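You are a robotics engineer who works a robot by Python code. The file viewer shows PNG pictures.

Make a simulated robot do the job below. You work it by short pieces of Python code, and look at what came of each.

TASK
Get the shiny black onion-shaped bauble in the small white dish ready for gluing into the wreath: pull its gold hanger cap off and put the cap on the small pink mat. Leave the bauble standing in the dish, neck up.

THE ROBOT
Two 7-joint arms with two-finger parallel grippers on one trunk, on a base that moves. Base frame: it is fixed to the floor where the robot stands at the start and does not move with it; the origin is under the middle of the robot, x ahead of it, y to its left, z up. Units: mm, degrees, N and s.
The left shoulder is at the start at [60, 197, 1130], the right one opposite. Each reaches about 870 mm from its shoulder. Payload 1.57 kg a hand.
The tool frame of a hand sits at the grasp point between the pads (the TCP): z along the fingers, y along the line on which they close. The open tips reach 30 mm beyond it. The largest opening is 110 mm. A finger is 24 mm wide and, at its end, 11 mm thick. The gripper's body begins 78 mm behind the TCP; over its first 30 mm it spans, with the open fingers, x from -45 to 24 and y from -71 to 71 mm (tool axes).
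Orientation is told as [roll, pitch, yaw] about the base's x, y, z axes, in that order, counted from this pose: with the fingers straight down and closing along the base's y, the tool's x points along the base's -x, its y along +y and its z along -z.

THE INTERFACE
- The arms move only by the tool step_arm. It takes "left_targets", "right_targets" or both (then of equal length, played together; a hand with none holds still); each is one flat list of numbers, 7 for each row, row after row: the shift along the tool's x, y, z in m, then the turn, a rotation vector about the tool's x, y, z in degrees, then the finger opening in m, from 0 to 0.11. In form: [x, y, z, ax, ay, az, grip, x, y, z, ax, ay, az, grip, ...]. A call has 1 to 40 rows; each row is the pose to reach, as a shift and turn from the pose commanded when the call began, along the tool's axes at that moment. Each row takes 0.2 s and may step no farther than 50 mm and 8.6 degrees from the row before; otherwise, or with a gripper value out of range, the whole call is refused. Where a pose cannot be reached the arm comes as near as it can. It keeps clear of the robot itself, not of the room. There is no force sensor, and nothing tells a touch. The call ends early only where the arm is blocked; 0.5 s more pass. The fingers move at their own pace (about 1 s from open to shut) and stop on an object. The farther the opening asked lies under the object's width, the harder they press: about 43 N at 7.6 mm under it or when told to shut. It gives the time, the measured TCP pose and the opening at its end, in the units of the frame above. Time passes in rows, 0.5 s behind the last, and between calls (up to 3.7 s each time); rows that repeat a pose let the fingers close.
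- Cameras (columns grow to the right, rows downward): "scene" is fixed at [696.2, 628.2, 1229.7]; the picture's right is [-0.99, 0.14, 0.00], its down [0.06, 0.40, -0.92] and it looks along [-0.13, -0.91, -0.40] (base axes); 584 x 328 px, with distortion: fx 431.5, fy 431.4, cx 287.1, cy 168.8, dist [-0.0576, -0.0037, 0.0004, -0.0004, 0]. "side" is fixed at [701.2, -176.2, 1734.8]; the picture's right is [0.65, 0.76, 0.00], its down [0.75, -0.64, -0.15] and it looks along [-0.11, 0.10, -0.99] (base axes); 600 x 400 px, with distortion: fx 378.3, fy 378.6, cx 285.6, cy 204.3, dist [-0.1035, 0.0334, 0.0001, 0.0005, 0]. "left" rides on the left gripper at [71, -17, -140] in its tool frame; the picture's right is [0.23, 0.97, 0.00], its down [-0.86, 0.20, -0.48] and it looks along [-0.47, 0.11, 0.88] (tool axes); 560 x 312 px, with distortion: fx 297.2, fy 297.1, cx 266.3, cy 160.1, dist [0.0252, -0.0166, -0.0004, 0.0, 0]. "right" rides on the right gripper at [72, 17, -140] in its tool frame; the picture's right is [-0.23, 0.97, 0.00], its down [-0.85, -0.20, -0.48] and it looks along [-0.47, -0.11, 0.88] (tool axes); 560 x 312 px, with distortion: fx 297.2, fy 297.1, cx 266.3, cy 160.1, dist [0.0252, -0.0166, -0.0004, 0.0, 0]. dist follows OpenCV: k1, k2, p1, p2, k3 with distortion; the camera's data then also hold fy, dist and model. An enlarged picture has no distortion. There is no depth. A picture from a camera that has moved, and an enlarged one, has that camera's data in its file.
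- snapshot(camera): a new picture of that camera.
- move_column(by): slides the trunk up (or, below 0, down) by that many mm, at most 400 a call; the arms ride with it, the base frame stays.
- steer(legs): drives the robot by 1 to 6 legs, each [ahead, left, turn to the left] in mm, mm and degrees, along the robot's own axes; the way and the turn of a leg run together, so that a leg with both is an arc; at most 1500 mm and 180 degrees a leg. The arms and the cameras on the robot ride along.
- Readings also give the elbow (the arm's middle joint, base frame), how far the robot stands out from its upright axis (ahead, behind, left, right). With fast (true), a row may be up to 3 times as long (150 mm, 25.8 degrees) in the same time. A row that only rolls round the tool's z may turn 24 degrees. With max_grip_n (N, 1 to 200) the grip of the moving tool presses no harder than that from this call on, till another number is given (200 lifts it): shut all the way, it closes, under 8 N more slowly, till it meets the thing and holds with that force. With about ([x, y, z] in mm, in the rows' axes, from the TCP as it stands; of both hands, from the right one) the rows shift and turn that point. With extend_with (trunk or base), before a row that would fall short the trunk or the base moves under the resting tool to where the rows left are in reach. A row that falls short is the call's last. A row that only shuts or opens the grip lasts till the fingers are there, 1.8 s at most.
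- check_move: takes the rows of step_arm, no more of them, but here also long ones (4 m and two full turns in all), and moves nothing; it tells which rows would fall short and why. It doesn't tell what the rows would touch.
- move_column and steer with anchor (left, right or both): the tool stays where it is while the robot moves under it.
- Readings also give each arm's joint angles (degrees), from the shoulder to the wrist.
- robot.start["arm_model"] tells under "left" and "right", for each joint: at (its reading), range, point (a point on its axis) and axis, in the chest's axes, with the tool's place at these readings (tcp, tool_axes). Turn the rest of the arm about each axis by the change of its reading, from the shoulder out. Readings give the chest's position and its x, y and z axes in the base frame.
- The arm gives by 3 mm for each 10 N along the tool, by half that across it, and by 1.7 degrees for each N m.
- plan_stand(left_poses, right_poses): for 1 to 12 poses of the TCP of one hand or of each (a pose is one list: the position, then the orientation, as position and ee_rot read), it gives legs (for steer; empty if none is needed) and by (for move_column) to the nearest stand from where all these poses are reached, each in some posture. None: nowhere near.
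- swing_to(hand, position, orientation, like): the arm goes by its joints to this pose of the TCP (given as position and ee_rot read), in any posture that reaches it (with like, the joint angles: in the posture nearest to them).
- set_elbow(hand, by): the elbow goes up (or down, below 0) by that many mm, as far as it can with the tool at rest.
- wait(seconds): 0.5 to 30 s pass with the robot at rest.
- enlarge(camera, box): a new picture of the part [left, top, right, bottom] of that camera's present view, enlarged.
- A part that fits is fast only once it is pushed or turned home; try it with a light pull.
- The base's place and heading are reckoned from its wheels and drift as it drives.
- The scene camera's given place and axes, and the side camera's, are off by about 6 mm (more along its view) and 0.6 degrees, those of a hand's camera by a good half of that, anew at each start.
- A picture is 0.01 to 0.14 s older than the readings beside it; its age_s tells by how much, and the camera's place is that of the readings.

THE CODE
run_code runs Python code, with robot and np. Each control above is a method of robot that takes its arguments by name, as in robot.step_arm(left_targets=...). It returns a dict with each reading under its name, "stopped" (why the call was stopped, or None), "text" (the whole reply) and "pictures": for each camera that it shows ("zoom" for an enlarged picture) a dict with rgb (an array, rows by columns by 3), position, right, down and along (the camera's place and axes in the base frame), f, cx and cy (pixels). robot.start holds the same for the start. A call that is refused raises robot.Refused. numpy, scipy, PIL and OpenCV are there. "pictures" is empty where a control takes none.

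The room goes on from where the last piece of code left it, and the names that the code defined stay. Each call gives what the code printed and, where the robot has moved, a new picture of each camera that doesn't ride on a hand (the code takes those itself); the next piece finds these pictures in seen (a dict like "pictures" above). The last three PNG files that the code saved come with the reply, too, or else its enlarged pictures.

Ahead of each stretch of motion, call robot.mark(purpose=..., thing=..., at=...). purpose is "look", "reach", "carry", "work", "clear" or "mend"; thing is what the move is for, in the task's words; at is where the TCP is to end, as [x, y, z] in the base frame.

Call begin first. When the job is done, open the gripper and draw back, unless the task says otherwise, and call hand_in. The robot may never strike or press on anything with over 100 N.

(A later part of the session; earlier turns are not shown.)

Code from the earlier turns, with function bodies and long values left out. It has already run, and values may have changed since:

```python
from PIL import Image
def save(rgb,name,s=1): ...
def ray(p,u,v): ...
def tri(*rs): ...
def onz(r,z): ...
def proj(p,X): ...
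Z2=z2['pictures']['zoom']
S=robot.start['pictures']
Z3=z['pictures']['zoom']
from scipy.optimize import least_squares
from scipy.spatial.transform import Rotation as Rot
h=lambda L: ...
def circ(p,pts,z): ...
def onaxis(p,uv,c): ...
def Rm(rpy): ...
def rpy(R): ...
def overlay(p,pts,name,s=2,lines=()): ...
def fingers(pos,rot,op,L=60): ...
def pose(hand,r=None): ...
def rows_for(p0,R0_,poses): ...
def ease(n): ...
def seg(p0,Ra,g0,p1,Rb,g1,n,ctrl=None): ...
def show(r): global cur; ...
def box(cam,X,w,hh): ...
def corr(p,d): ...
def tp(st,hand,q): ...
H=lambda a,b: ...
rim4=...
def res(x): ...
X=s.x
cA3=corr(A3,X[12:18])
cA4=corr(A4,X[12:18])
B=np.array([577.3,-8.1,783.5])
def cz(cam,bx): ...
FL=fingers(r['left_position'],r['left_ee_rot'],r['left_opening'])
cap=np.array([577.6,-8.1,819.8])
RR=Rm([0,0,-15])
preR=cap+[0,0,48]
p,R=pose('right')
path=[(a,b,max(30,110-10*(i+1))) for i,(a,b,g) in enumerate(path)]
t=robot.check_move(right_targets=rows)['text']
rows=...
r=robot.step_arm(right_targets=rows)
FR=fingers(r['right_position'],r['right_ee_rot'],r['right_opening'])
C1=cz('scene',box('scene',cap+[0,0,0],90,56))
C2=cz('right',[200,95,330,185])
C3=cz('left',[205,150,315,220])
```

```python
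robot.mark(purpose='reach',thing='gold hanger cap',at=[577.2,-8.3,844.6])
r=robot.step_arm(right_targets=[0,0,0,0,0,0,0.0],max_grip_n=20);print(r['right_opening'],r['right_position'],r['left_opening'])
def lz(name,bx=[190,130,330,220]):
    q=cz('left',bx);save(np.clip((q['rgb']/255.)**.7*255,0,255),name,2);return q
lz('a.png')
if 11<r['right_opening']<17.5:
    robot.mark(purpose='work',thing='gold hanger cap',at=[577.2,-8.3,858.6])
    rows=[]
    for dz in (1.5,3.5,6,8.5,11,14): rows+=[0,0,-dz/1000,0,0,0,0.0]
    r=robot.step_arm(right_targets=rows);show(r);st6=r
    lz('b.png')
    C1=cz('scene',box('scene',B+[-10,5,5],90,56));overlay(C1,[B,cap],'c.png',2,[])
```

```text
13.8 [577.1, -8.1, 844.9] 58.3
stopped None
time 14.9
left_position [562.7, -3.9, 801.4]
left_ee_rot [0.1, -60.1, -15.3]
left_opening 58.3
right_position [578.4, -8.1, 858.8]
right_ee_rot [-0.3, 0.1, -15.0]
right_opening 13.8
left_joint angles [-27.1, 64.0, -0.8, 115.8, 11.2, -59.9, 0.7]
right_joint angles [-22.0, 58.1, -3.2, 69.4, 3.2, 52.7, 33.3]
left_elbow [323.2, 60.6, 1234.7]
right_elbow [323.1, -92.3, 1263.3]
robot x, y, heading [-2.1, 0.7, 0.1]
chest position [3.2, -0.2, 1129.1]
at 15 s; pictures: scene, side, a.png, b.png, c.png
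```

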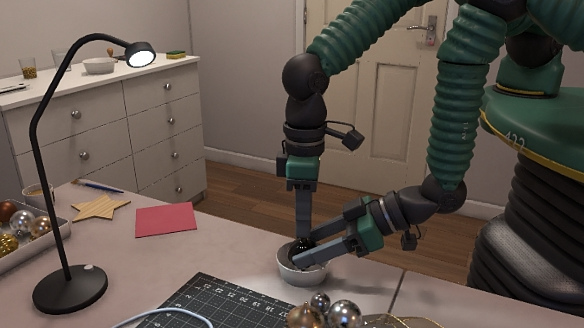

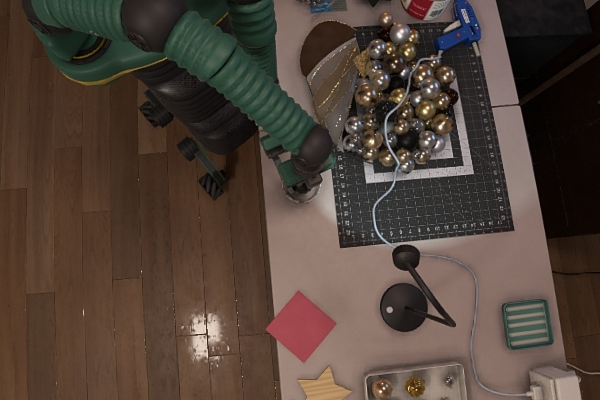

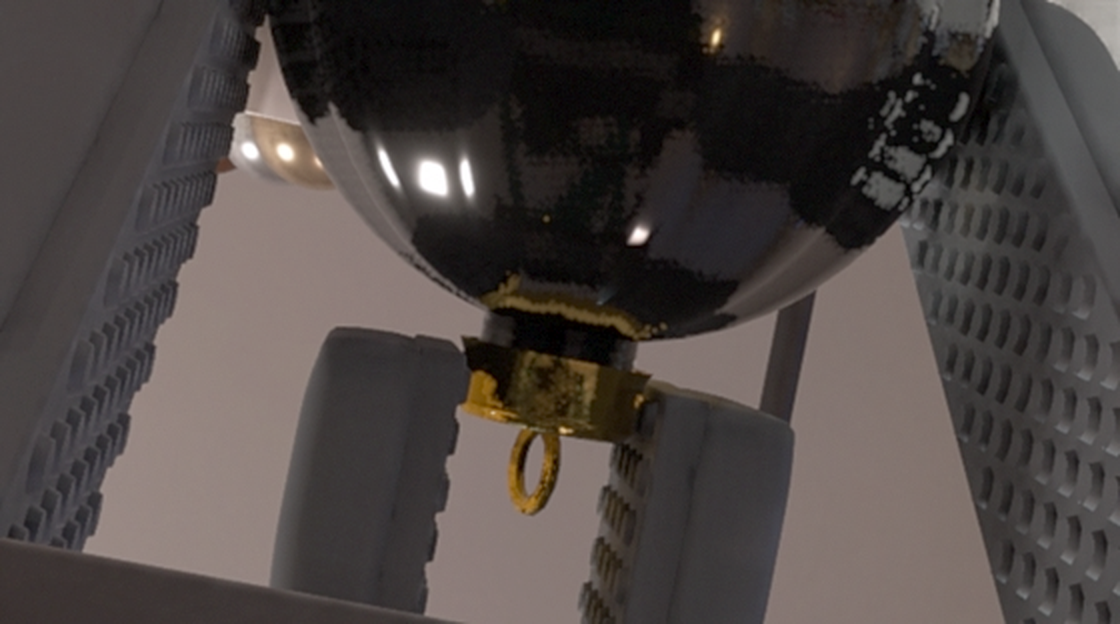

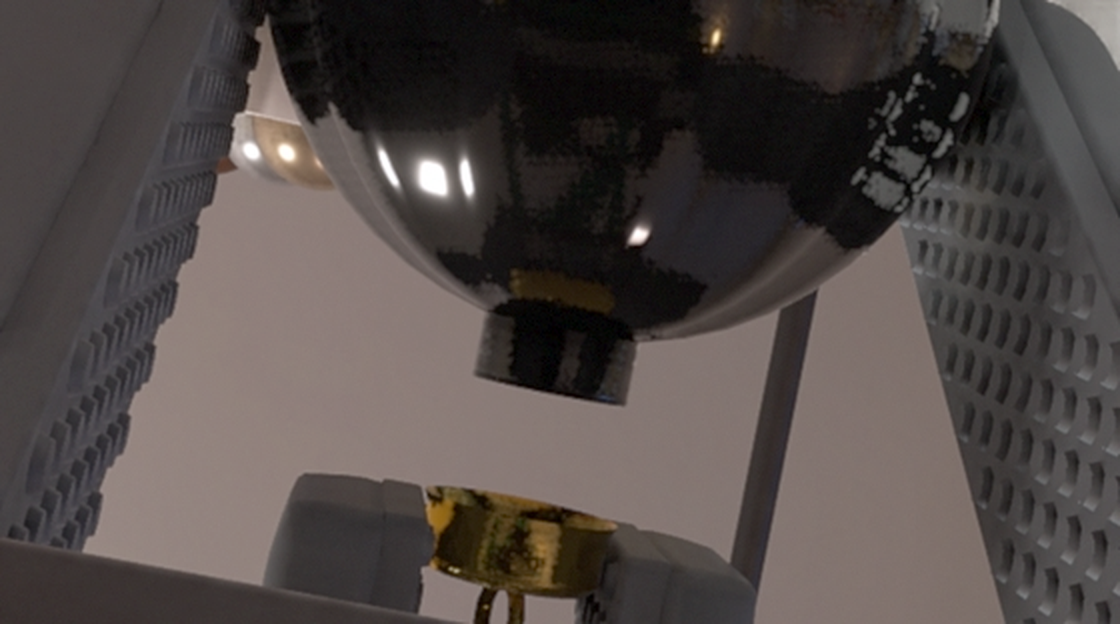

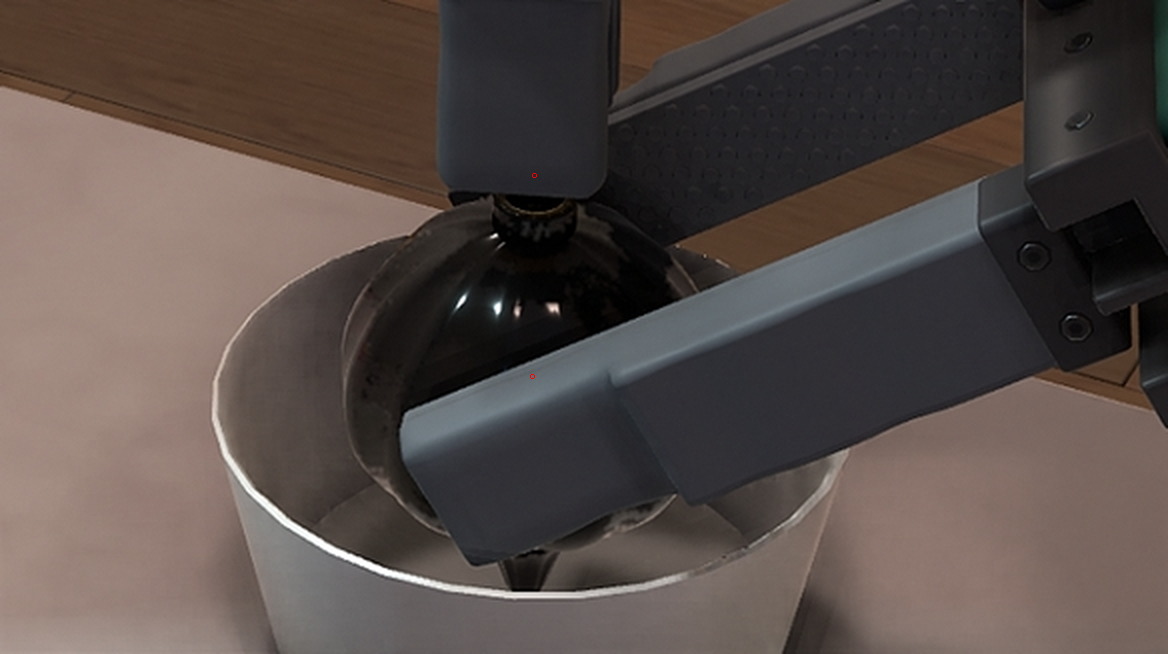

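```python
cs=corr(S['scene'],X[0:6]);cd=corr(S['side'],X[6:12])
M=np.array([tri(ray(cs,*a),ray(cd,*b))[0] for a,b in [((135,208),(302,363)),((191,202),(266,329)),((196,229),(299,290)),((135,237),(336,323))]])
print(M.round(1),M.mean(0))
p,R=pose('right');up=np.array([620,-68,895.])
path=seg(p,R,0,up,R,0,6,ctrl=p+[0,0,36])
left=[]
for g in (58,60,62,64,66,68): left+=[0,0,0,0,0,0,g/1000]
robot.mark(purpose='carry',thing='gold hanger cap',at=[float(x) for x in up])
r=robot.step_arm(left_targets=left,right_targets=rows_for(p,R,path));show(r);st7=r
lz('a.png',[170,70,370,210])
C1=cz('scene',box('scene',B+[-10,5,5],90,56));overlay(C1,[B,cap],'b.png',2,[])
C2=cz('right',[200,95,330,185]);overlay(C2,[],'c.png',2,[])
```

```text
[[ 925.9 -301.5  742.7]
 [ 799.4 -316.7  741.5]
 [ 780.1 -188.7  741.8]
 [ 904.8 -171.   743.5]] [ 852.54431464 -244.49107701  742.37451839]
stopped None
time 16.8
left_position [562.2, -3.6, 801.5]
left_ee_rot [0.1, -59.8, -15.3]
left_opening 68.2
right_position [618.7, -66.5, 894.0]
right_ee_rot [-0.2, -0.2, -14.9]
right_opening 13.8
left_joint angles [-27.0, 63.8, -0.8, 116.0, 11.1, -59.8, 0.7]
right_joint angles [-15.0, 58.5, -3.4, 60.9, 3.0, 60.4, 26.7]
left_elbow [323.6, 65.1, 1233.4]
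right_elbow [335.9, -124.3, 1263.7]
robot x, y, heading [-2.1, 0.7, 0.1]
chest position [3.5, -0.4, 1129.1]
at 17 s; pictures: scene, side, a.png, b.png, c.png
```

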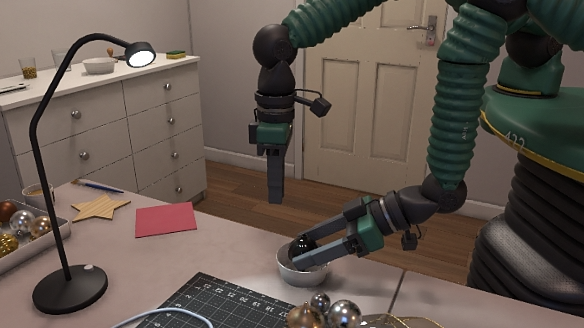

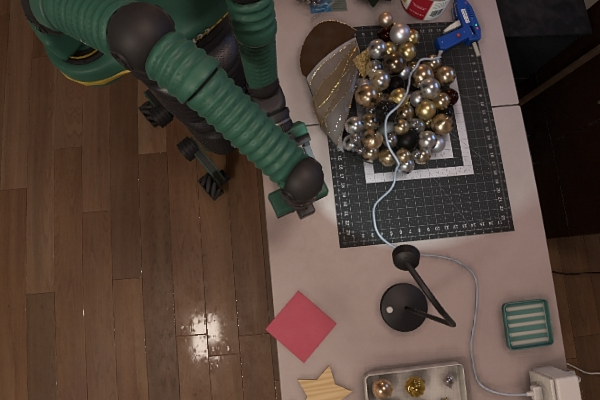

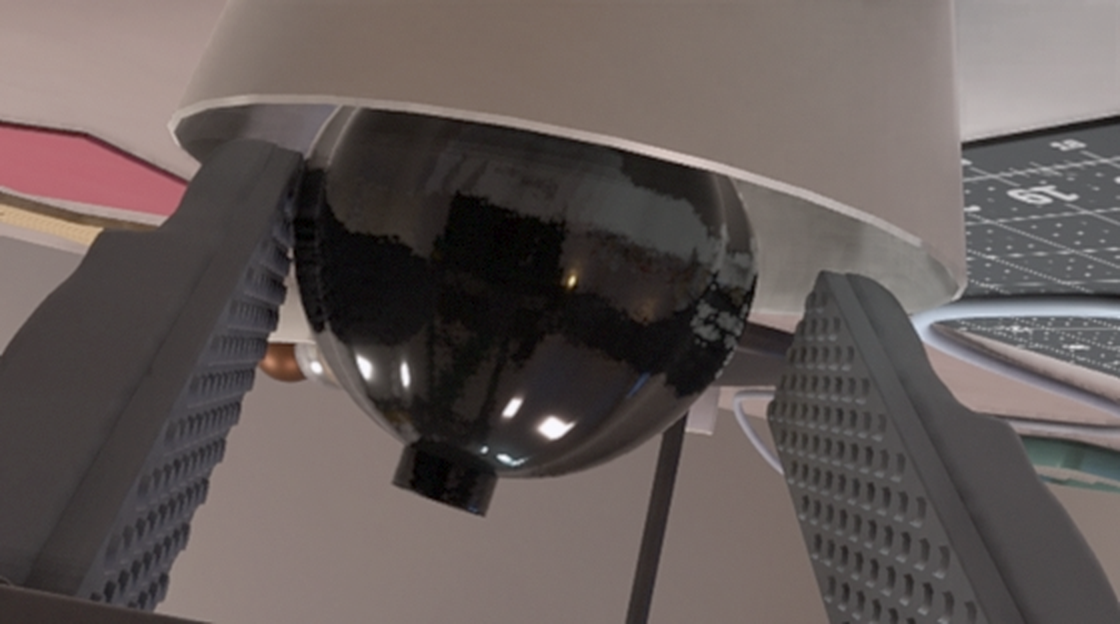

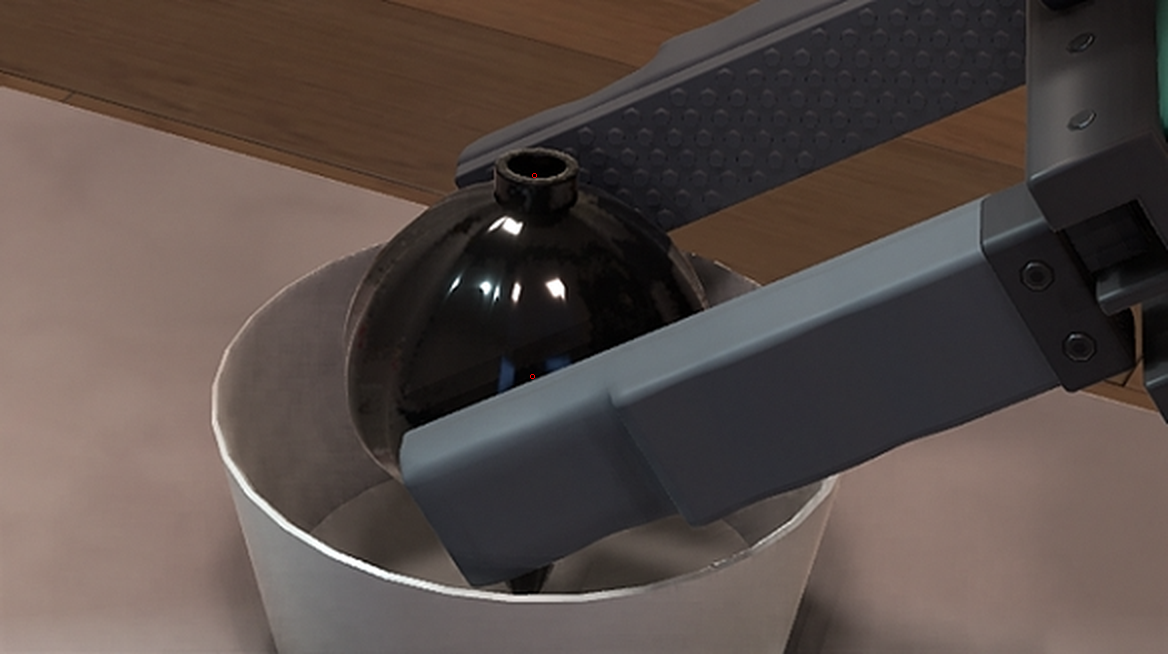

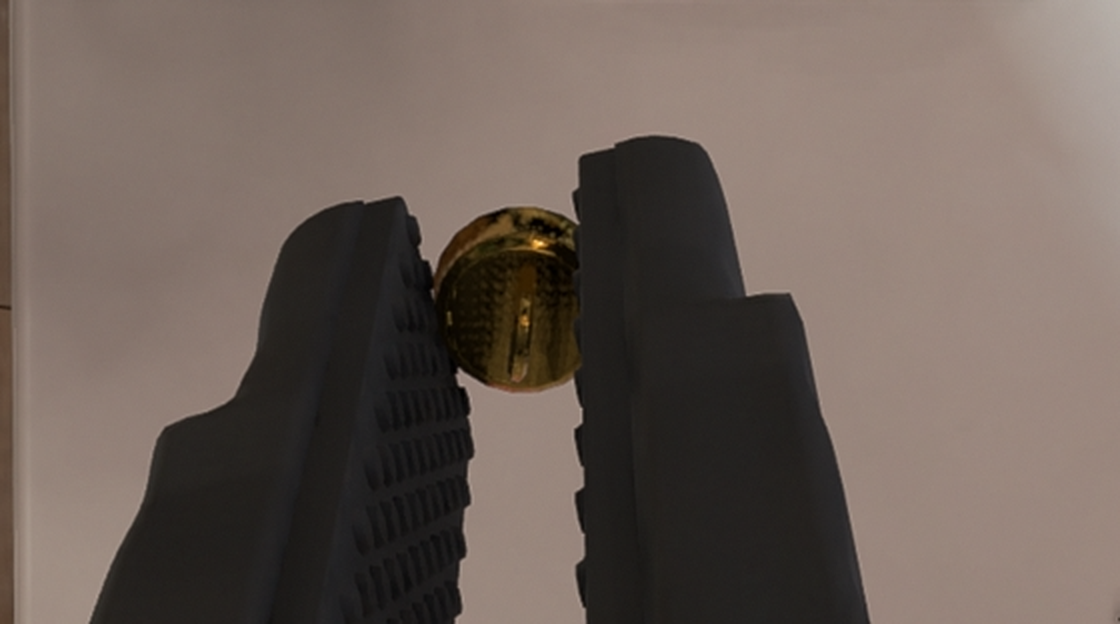

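```python
PR=robot.snapshot(camera='right')['pictures']['right']
u,v=proj(PR,B);print(u,v)
D1=cz('right',[int(u-80),max(0,int(v-50)),int(u+80),max(0,int(v-50))+100]);D1['rgb']=np.clip((D1['rgb']/255.)**.7*255,0,255);overlay(D1,[B,cap],'a.png',2,[])
D2=lz('b.png',[170,70,370,210])
D3=cz('scene',[280,230,330,275]);D3['rgb']=np.clip((D3['rgb']/255.)**.7*255,0,255);overlay(D3,[B,cap],'c.png',2,[[cap,[cap[0],cap[1],742]]])
```

```text
310.06571948328343 9.517697555918204
at 17 s; pictures: a.png, b.png, c.png
```

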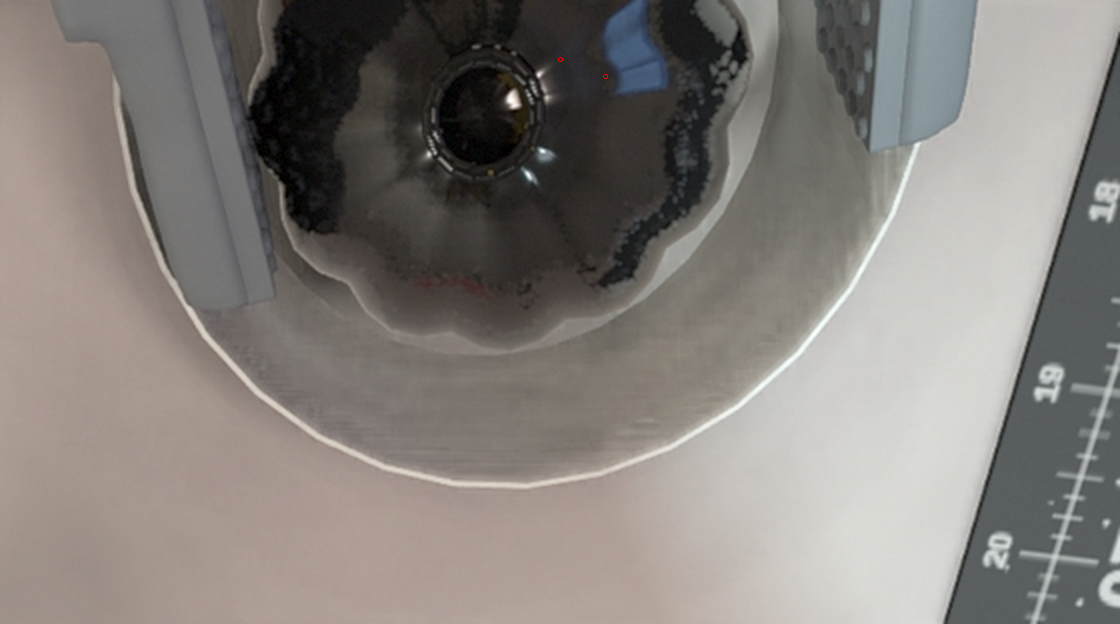

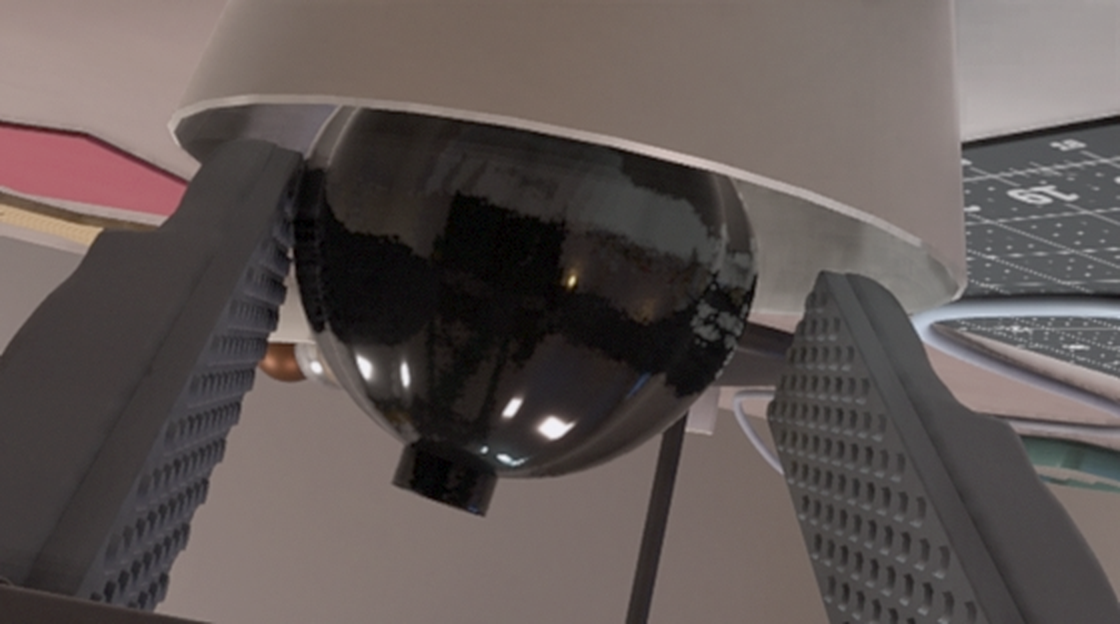

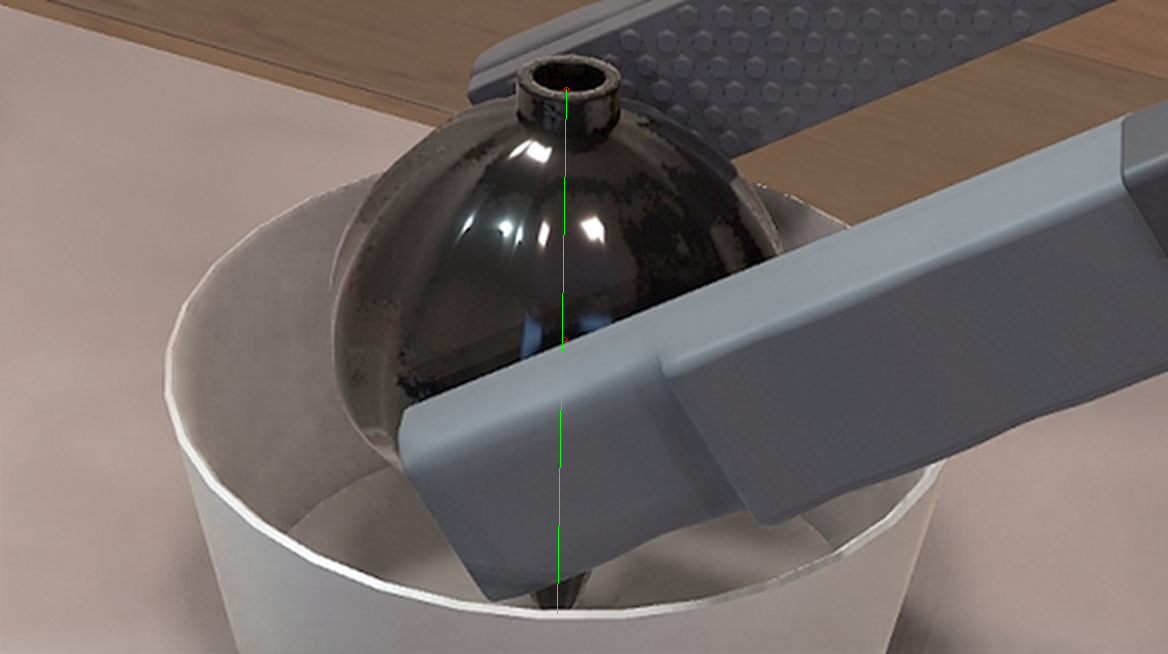

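```python
import os,glob
fs=sorted(glob.glob('*zoom*.png'));print([(f,Image.open(f).size) for f in fs])
```

```text
[]
at 17 s; pictures: none, as the robot has not moved
```

```python
N3=robot.enlarge(camera='scene',box=[276,226,332,280])['pictures']['zoom']
def rimtrace(p):
    g=p['rgb'].astype(float).mean(2);out=[]
    for u in (150,170,200,230,260,300,330,360,390,420):
        v0=int(np.interp(u,[124,130,150,195,250,300,370,420,447],[182,202,230,261,276,279,270,250,220]))
        col=g[v0-9:v0+10,u-1:u+2].mean(1);w=np.clip(col-(col.max()+np.median(col))/2,0,None);out.append(v0-9+(w*np.arange(len(w))).sum()/w.sum())
    for v in (165,175,185,195):
        row=g[v-1:v+2,115:140].mean(0);w=np.clip(row-(row.max()+np.median(row))/2,0,None);out.append(115+(w*np.arange(len(w))).sum()/w.sum())
    return np.array(out)
print((rimtrace(N3)-rimtrace(Z3)).round(2),'px; 3.3 px/mm')
a=Z3['rgb'].astype(float).mean(2);b=N3['rgb'].astype(float).mean(2)
save(np.stack([a,b,b],2),'a.png',2)
N2=robot.enlarge(camera='side',box=[262,150,342,215])['pictures']['zoom']
a=Z2['rgb'].astype(float).mean(2);b=N2['rgb'].astype(float).mean(2)
save(np.stack([a,b,b],2),'b.png',2)
```

```text
[ 1.32  1.41  1.12  1.24  1.27  1.07  1.21  6.76  6.42  0.48  0.02 -0.05
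 -0.29 -0.69] px; 3.3 px/mm
at 17 s; pictures: a.png, b.png
```

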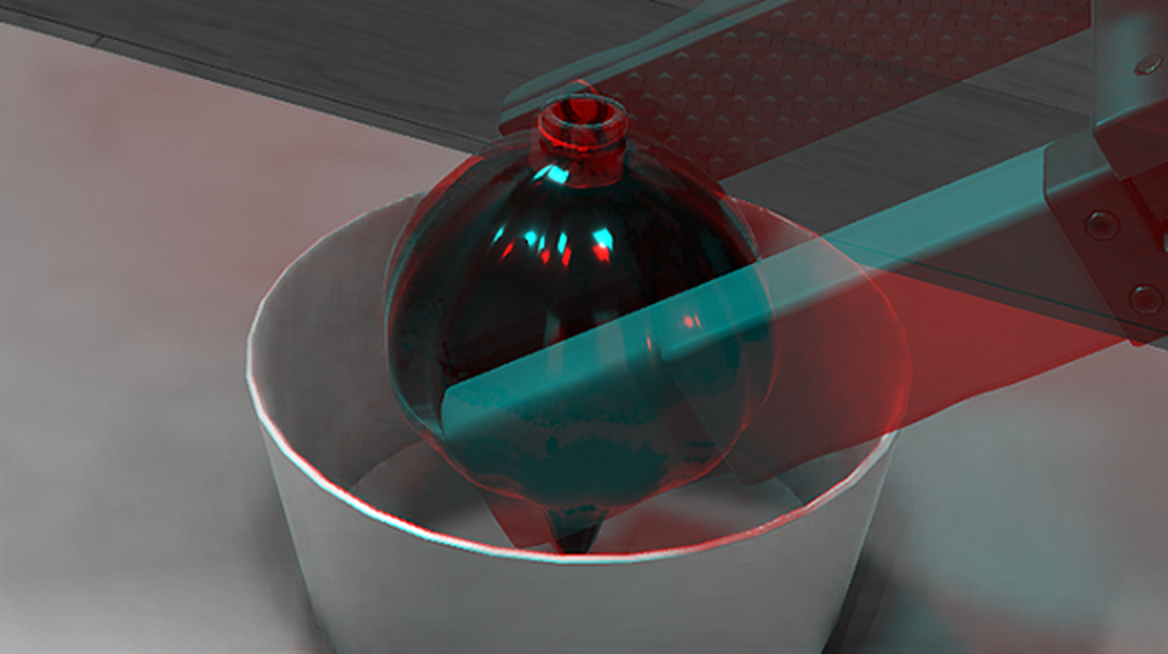

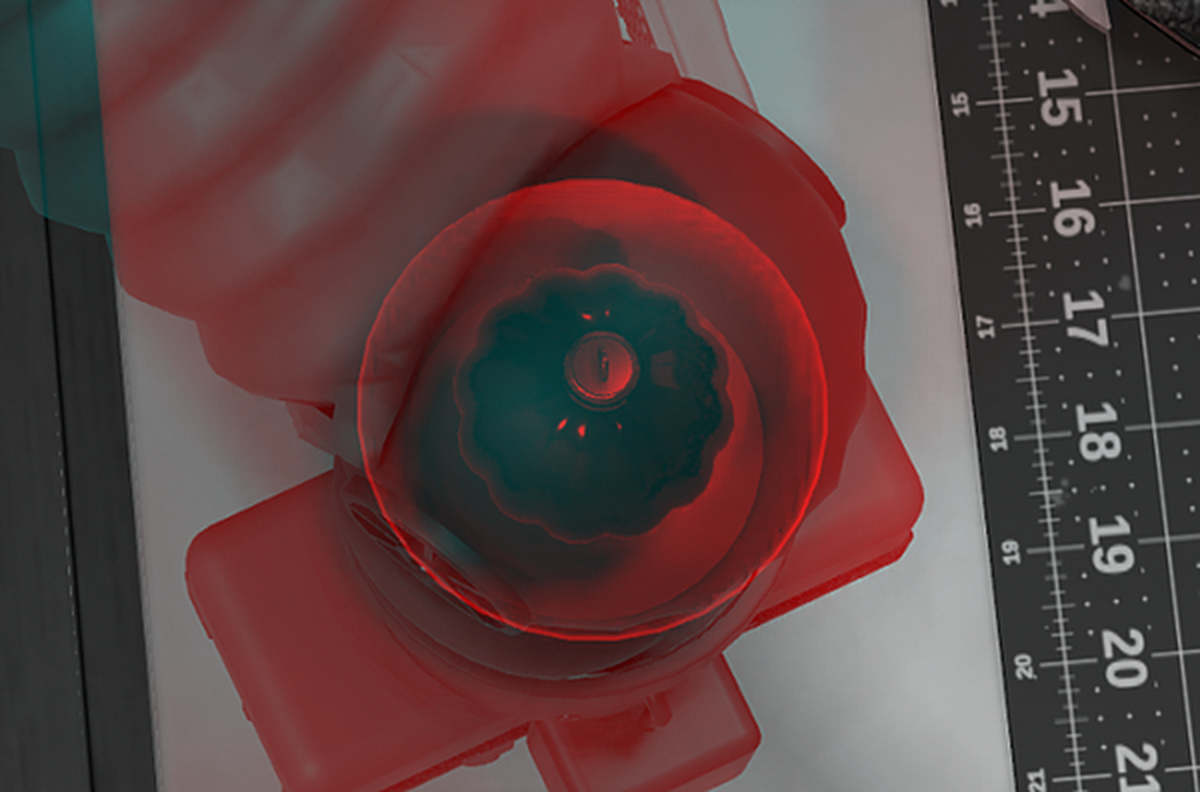

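```python
p,R=pose('left')
robot.mark(purpose='mend',thing='black onion-shaped bauble',at=[float(x) for x in p+[0,0,3.3]])
rows=[]
for dz in (1.4,2.6,3.3,3.3): rows+=list(R.T@np.array([0,0,dz/1000]))+[0,0,0,0.0]
r=robot.step_arm(left_targets=[float(x) for x in rows],max_grip_n=3);show(r);st8=r
def views():
    global E1,E2,E3
    E1=cz('right',[230,0,390,100]);q=dict(E1);q['rgb']=np.clip((q['rgb']/255.)**.7*255,0,255);overlay(q,[],'a.png',2,[])
    E2=cz('left',[170,60,370,200]);q=dict(E2);q['rgb']=np.clip((q['rgb']/255.)**.7*255,0,255);overlay(q,[],'b.png',2,[[cap,[cap[0],cap[1],770]]])
    E3=cz('scene',[280,230,330,275]);q=dict(E3);q['rgb']=np.clip((q['rgb']/255.)**.7*255,0,255);overlay(q,[],'c.png',2,[[cap,[cap[0],cap[1],742]]])
views()
```

```text
stopped None
time 18.2
left_position [563.2, -4.9, 805.3]
left_ee_rot [0.2, -59.8, -15.4]
left_opening 58.7
right_position [618.7, -66.3, 894.0]
right_ee_rot [-0.2, -0.2, -14.9]
right_opening 13.8
left_joint angles [-27.1, 63.2, -0.8, 116.5, 11.2, -59.6, 0.6]
right_joint angles [-15.0, 58.5, -3.4, 60.9, 3.0, 60.4, 26.7]
left_elbow [321.0, 64.5, 1238.9]
right_elbow [335.9, -124.3, 1263.7]
robot x, y, heading [-2.1, 0.7, 0.1]
chest position [3.5, -0.4, 1129.1]
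at 18 s; pictures: scene, side, a.png, b.png, c.png
```

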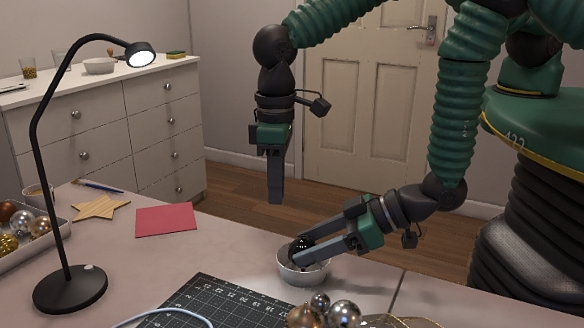

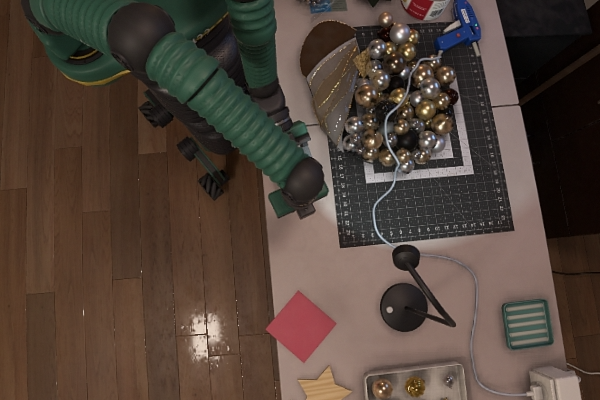

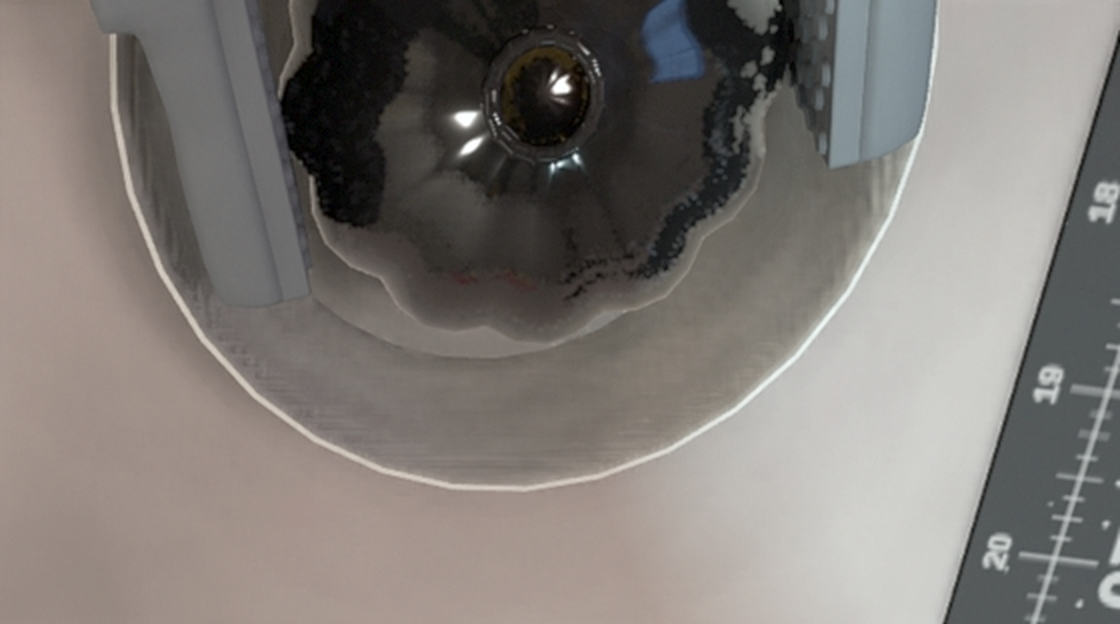

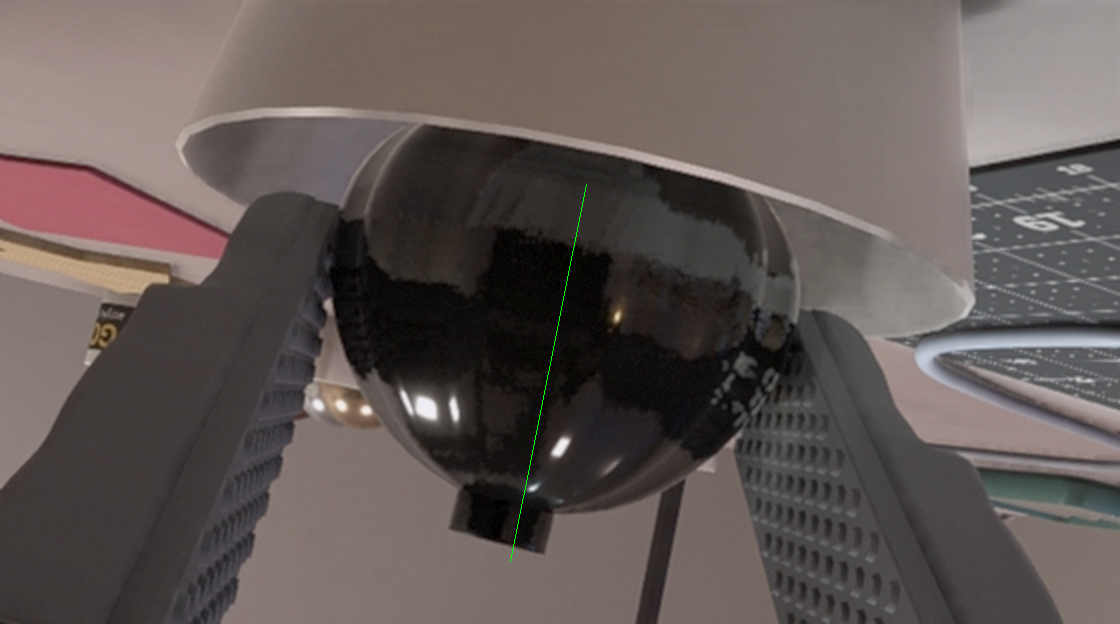

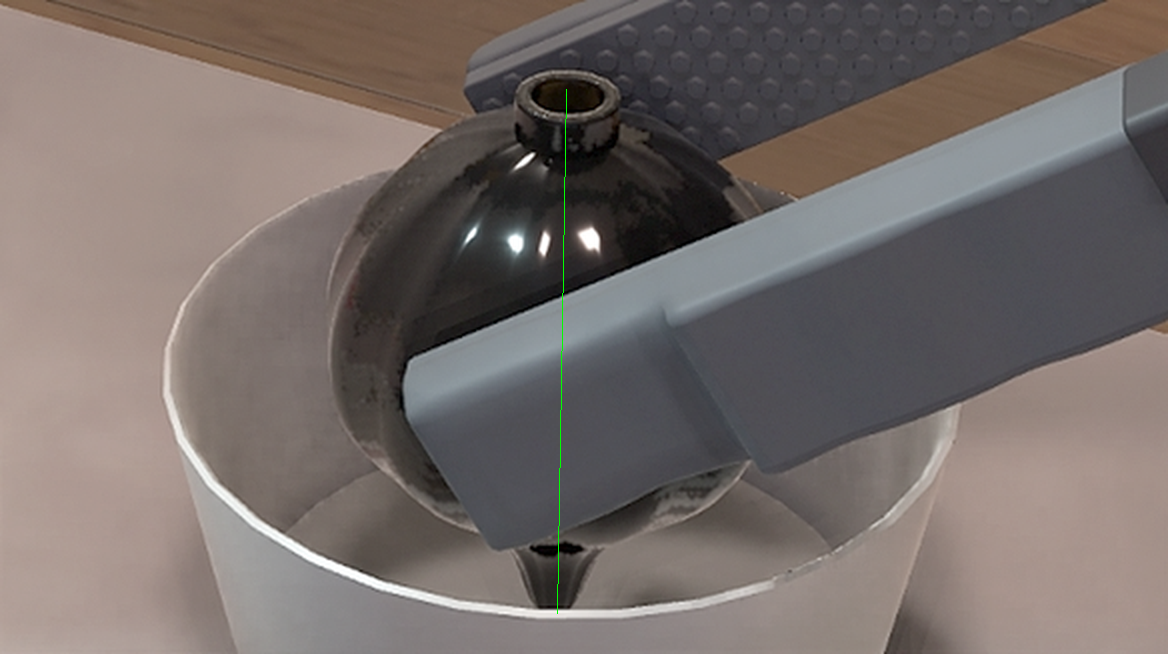

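```python
from scipy.ndimage import map_coordinates
def refine(p,pts,cen,w=5,mode='edge'):
    g=p['rgb'].astype(float).mean(2);out=[]
    for q in pts:
        q=np.array(q);n=q-cen;n/=np.linalg.norm(n);t=np.array([-n[1],n[0]])
        ss=np.arange(-w,w+.01,.25)
        prof=np.mean([map_coordinates(g,[(q[1]+n[1]*ss+t[1]*k),(q[0]+n[0]*ss+t[0]*k)],order=1) for k in(-1,0,1)],0)
        d=np.gradient(prof);i=np.argmax(d);out.append(q+n*ss[i])
    return out
def plane_pts(p,pts,c):
    a=np.array([c[0]-p['position'][0],c[1]-p['position'][1],0]);a/=np.linalg.norm(a);l=np.cross([0,0,1],a)
    out=[]
    for q in pts:
        o_,d=ray(p,*q);Y=o_+d*((c-o_)@a)/(d@a);out.append([(Y-c)@l,Y[2]])
    return np.array(out)
def symfit(Lp,Rp):
    def f(x):
        th=np.radians(x[1]);ax=np.array([np.sin(th),np.cos(th)]);la=np.array([np.cos(th),-np.sin(th)])
        def pr(P):
            Q=P-[x[0],783.5];return np.arctan2(Q@ax,np.abs(Q@la)),np.linalg.norm(Q,axis=1)
        a1,r1=pr(Lp);a2,r2=pr(Rp);a=np.r_[a1,a2];rr=np.r_[r1,r2]
        return rr-np.polyval(np.polyfit(a,rr,4),a)
    s=least_squares(f,[0,0]);return s.x.round(2),np.abs(s.fun).max().round(2)
def rimfit(p,pts):
    def f(x):
        out=[]
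        for uv in pts:
            o_,d=ray(p,*uv);ang=np.linspace(0,2*np.pi,2000)
            C=np.c_[x[0]+49.5*np.cos(ang),x[1]+49.5*np.sin(ang),np.full(2000,x[2])]
            out.append(np.linalg.norm(np.cross(C-o_,d),axis=1).min())
        return out
    s=least_squares(f,[577,-8,779.3],diff_step=1e-4,x_scale=1);return s.x.round(2),np.max(s.fun).round(2)
print('ref rim',rimfit(cA3,rim4))
print('ref cap',plane_pts(cA4,h([(443,248),(746,310),(482,208),(722,258)]),B).round(2))
ref=plane_pts(cA3,h([(385,135),(365,180),(357,225),(366,280),(392,345),(440,400),(763,190),(773,240),(767,290),(742,340),(690,397),(620,436)]),B);print(ref.round(1))
print('now rim',rimfit(E2,h([(179,146),(190,127),(240,114),(330,111),(420,118),(560,139),(700,169),(830,214),(920,256),(965,286),(973,300),(955,322),(900,335)])))
print('now neck',plane_pts(E2,h([(449,529),(545,554),(458,487),(553,513)]),B).round(2))
now=plane_pts(E2,h([(385,148),(357,177),(340,210),(332,260),(336,310),(348,355),(372,400),(405,441),(440,472),(780,218),(796,258),(801,295),(790,350),(730,440),(690,475),(650,497),(600,511)]),B);print(now.round(1))
E4=cz('left',[225,145,295,195]);q=dict(E4);q['rgb']=np.clip((q['rgb']/255.)**.7*255,0,255);overlay(q,[],'a.png',2,[])
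```

```text
ref rim (array([575.97,  -7.96, 779.76]), np.float64(0.38))
ref cap [[ -8.04 814.07]
 [  7.95 814.16]
 [ -6.47 811.64]
 [  6.21 811.75]]
[[-28.3 773.5]
 [-29.8 780.5]
 [-29.6 787.1]
 [-26.8 794.6]
 [-21.3 803.1]
 [-13.  809.5]
 [ 26.7 770.5]
 [ 29.5 777.4]
 [ 30.  784.7]
 [ 27.8 792.5]
 [ 22.  802. ]
 [ 13.2 809.5]]
now rim (array([575.12,  -8.  , 778.89]), np.float64(0.43))
now neck [[ -8.52 817.27]
 [  4.19 817.99]
 [ -8.46 811.77]
 [  4.16 812.64]]
[[-26.4 770.6]
 [-29.2 775.1]
 [-30.5 779.7]
 [-30.2 786.3]
 [-28.4 792.5]
 [-25.7 797.9]
 [-21.5 803. ]
 [-16.3 807.3]
 [-11.1 810.3]
 [ 25.6 769.4]
 [ 28.6 774.1]
 [ 30.1 778.7]
 [ 30.1 786. ]
 [ 24.7 798.9]
 [ 20.5 804.4]
 [ 16.  808.2]
 [ 10.  811.2]]
at 18 s; pictures: a.png
```

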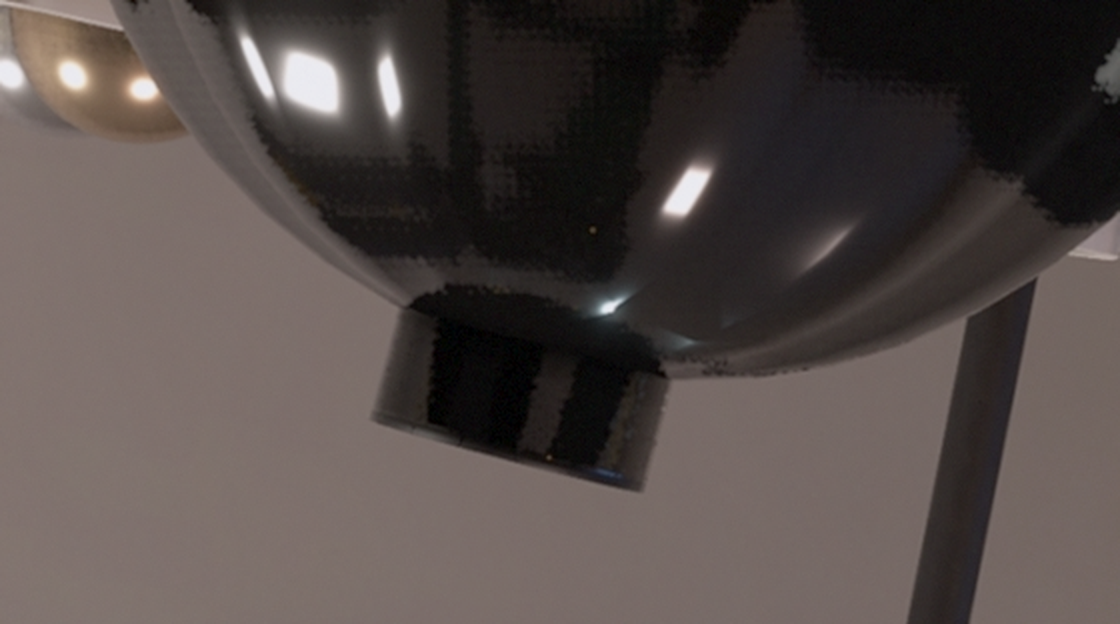

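```python
p,R=pose('left')
a=R[:,2].copy();a[2]=0;a/=np.linalg.norm(a)
Bc=np.array([577.3,-8.2,784.3])
poses=[]
for th,dz in [(1.3,0),(2.6,0),(3.3,-0.4),(3.3,-1.3)]:
    Q=Rot.from_rotvec(-a*th,degrees=True).as_matrix()
    poses.append((Bc+Q@(p-Bc)+[0,0,dz],Q@R,0))
robot.mark(purpose='mend',thing='black onion-shaped bauble',at=[float(x) for x in poses[-1][0]])
r=robot.step_arm(left_targets=rows_for(p,R,poses));show(r);st9=r
views()
```

```text
stopped None
time 19.3
left_position [563.3, -2.7, 805.2]
left_ee_rot [-6.5, -60.1, -9.7]
left_opening 58.7
right_position [618.7, -66.3, 894.0]
right_ee_rot [-0.2, -0.2, -14.9]
right_opening 13.8
left_joint angles [-24.9, 63.6, 0.0, 116.5, 8.0, -60.5, 3.6]
right_joint angles [-15.0, 58.5, -3.4, 60.9, 3.0, 60.4, 26.7]
left_elbow [326.3, 75.5, 1235.7]
right_elbow [335.9, -124.3, 1263.7]
robot x, y, heading [-2.1, 0.7, 0.1]
chest position [3.5, -0.3, 1129.1]
at 19 s; pictures: scene, side, a.png, b.png, c.png
```

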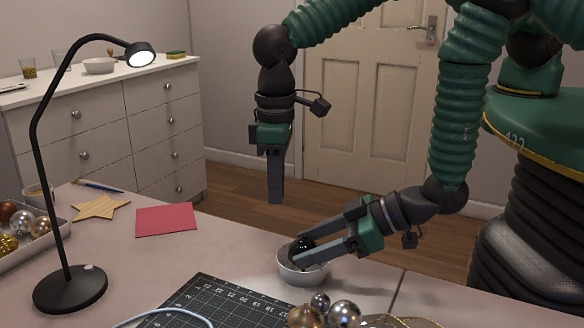

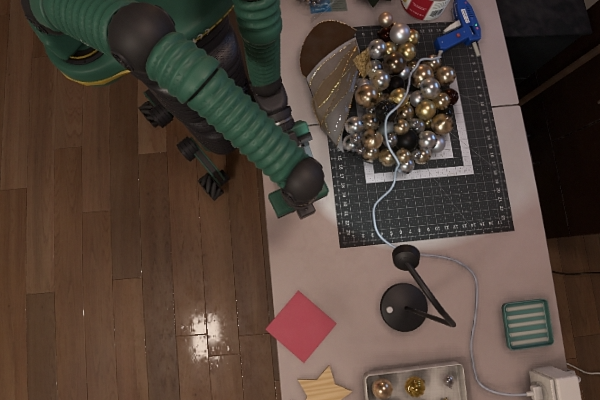

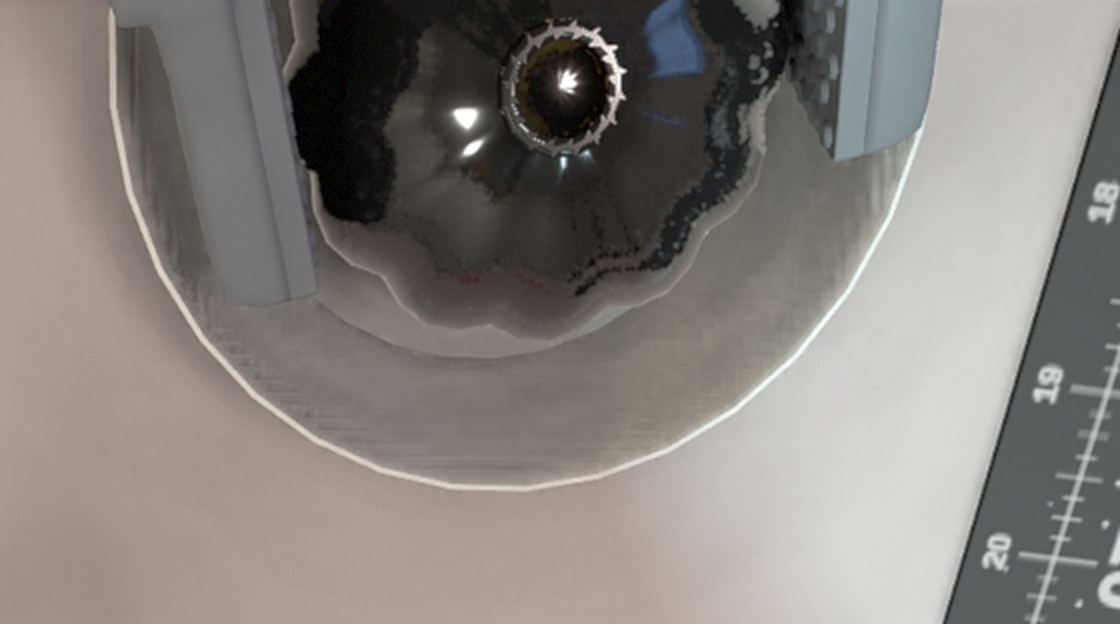

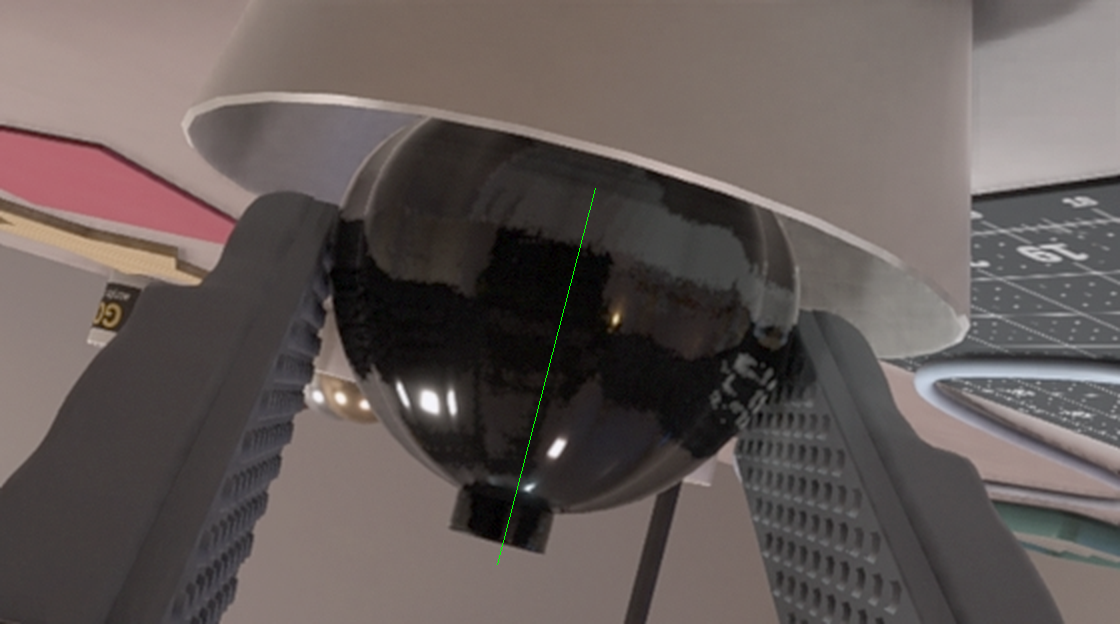

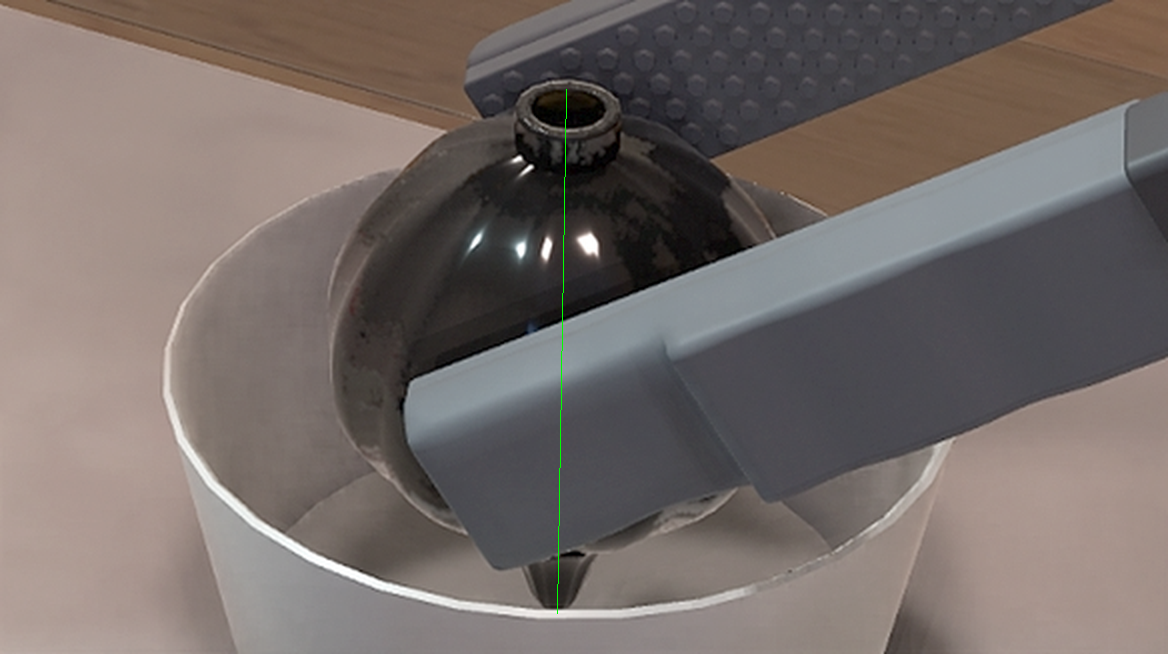

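```python
p,R=pose('left')
robot.mark(purpose='clear',thing='black onion-shaped bauble',at=[float(x) for x in p])
r=robot.step_arm(left_targets=[0,0,0,0,0,0,0.063]);show(r);st10=r
views()
```

```text
stopped None
time 19.9
left_position [563.8, -2.9, 805.0]
left_ee_rot [-6.5, -60.1, -9.7]
left_opening 62.7
right_position [618.7, -66.3, 893.9]
right_ee_rot [-0.2, -0.2, -14.9]
right_opening 13.8
left_joint angles [-24.9, 63.7, 0.0, 116.4, 8.0, -60.4, 3.6]
right_joint angles [-15.0, 58.5, -3.4, 60.9, 3.0, 60.4, 26.7]
left_elbow [326.3, 75.5, 1235.7]
right_elbow [335.9, -124.3, 1263.7]
robot x, y, heading [-2.1, 0.7, 0.1]
chest position [3.5, -0.4, 1129.1]
at 20 s; pictures: scene, side, a.png, b.png, c.png
```

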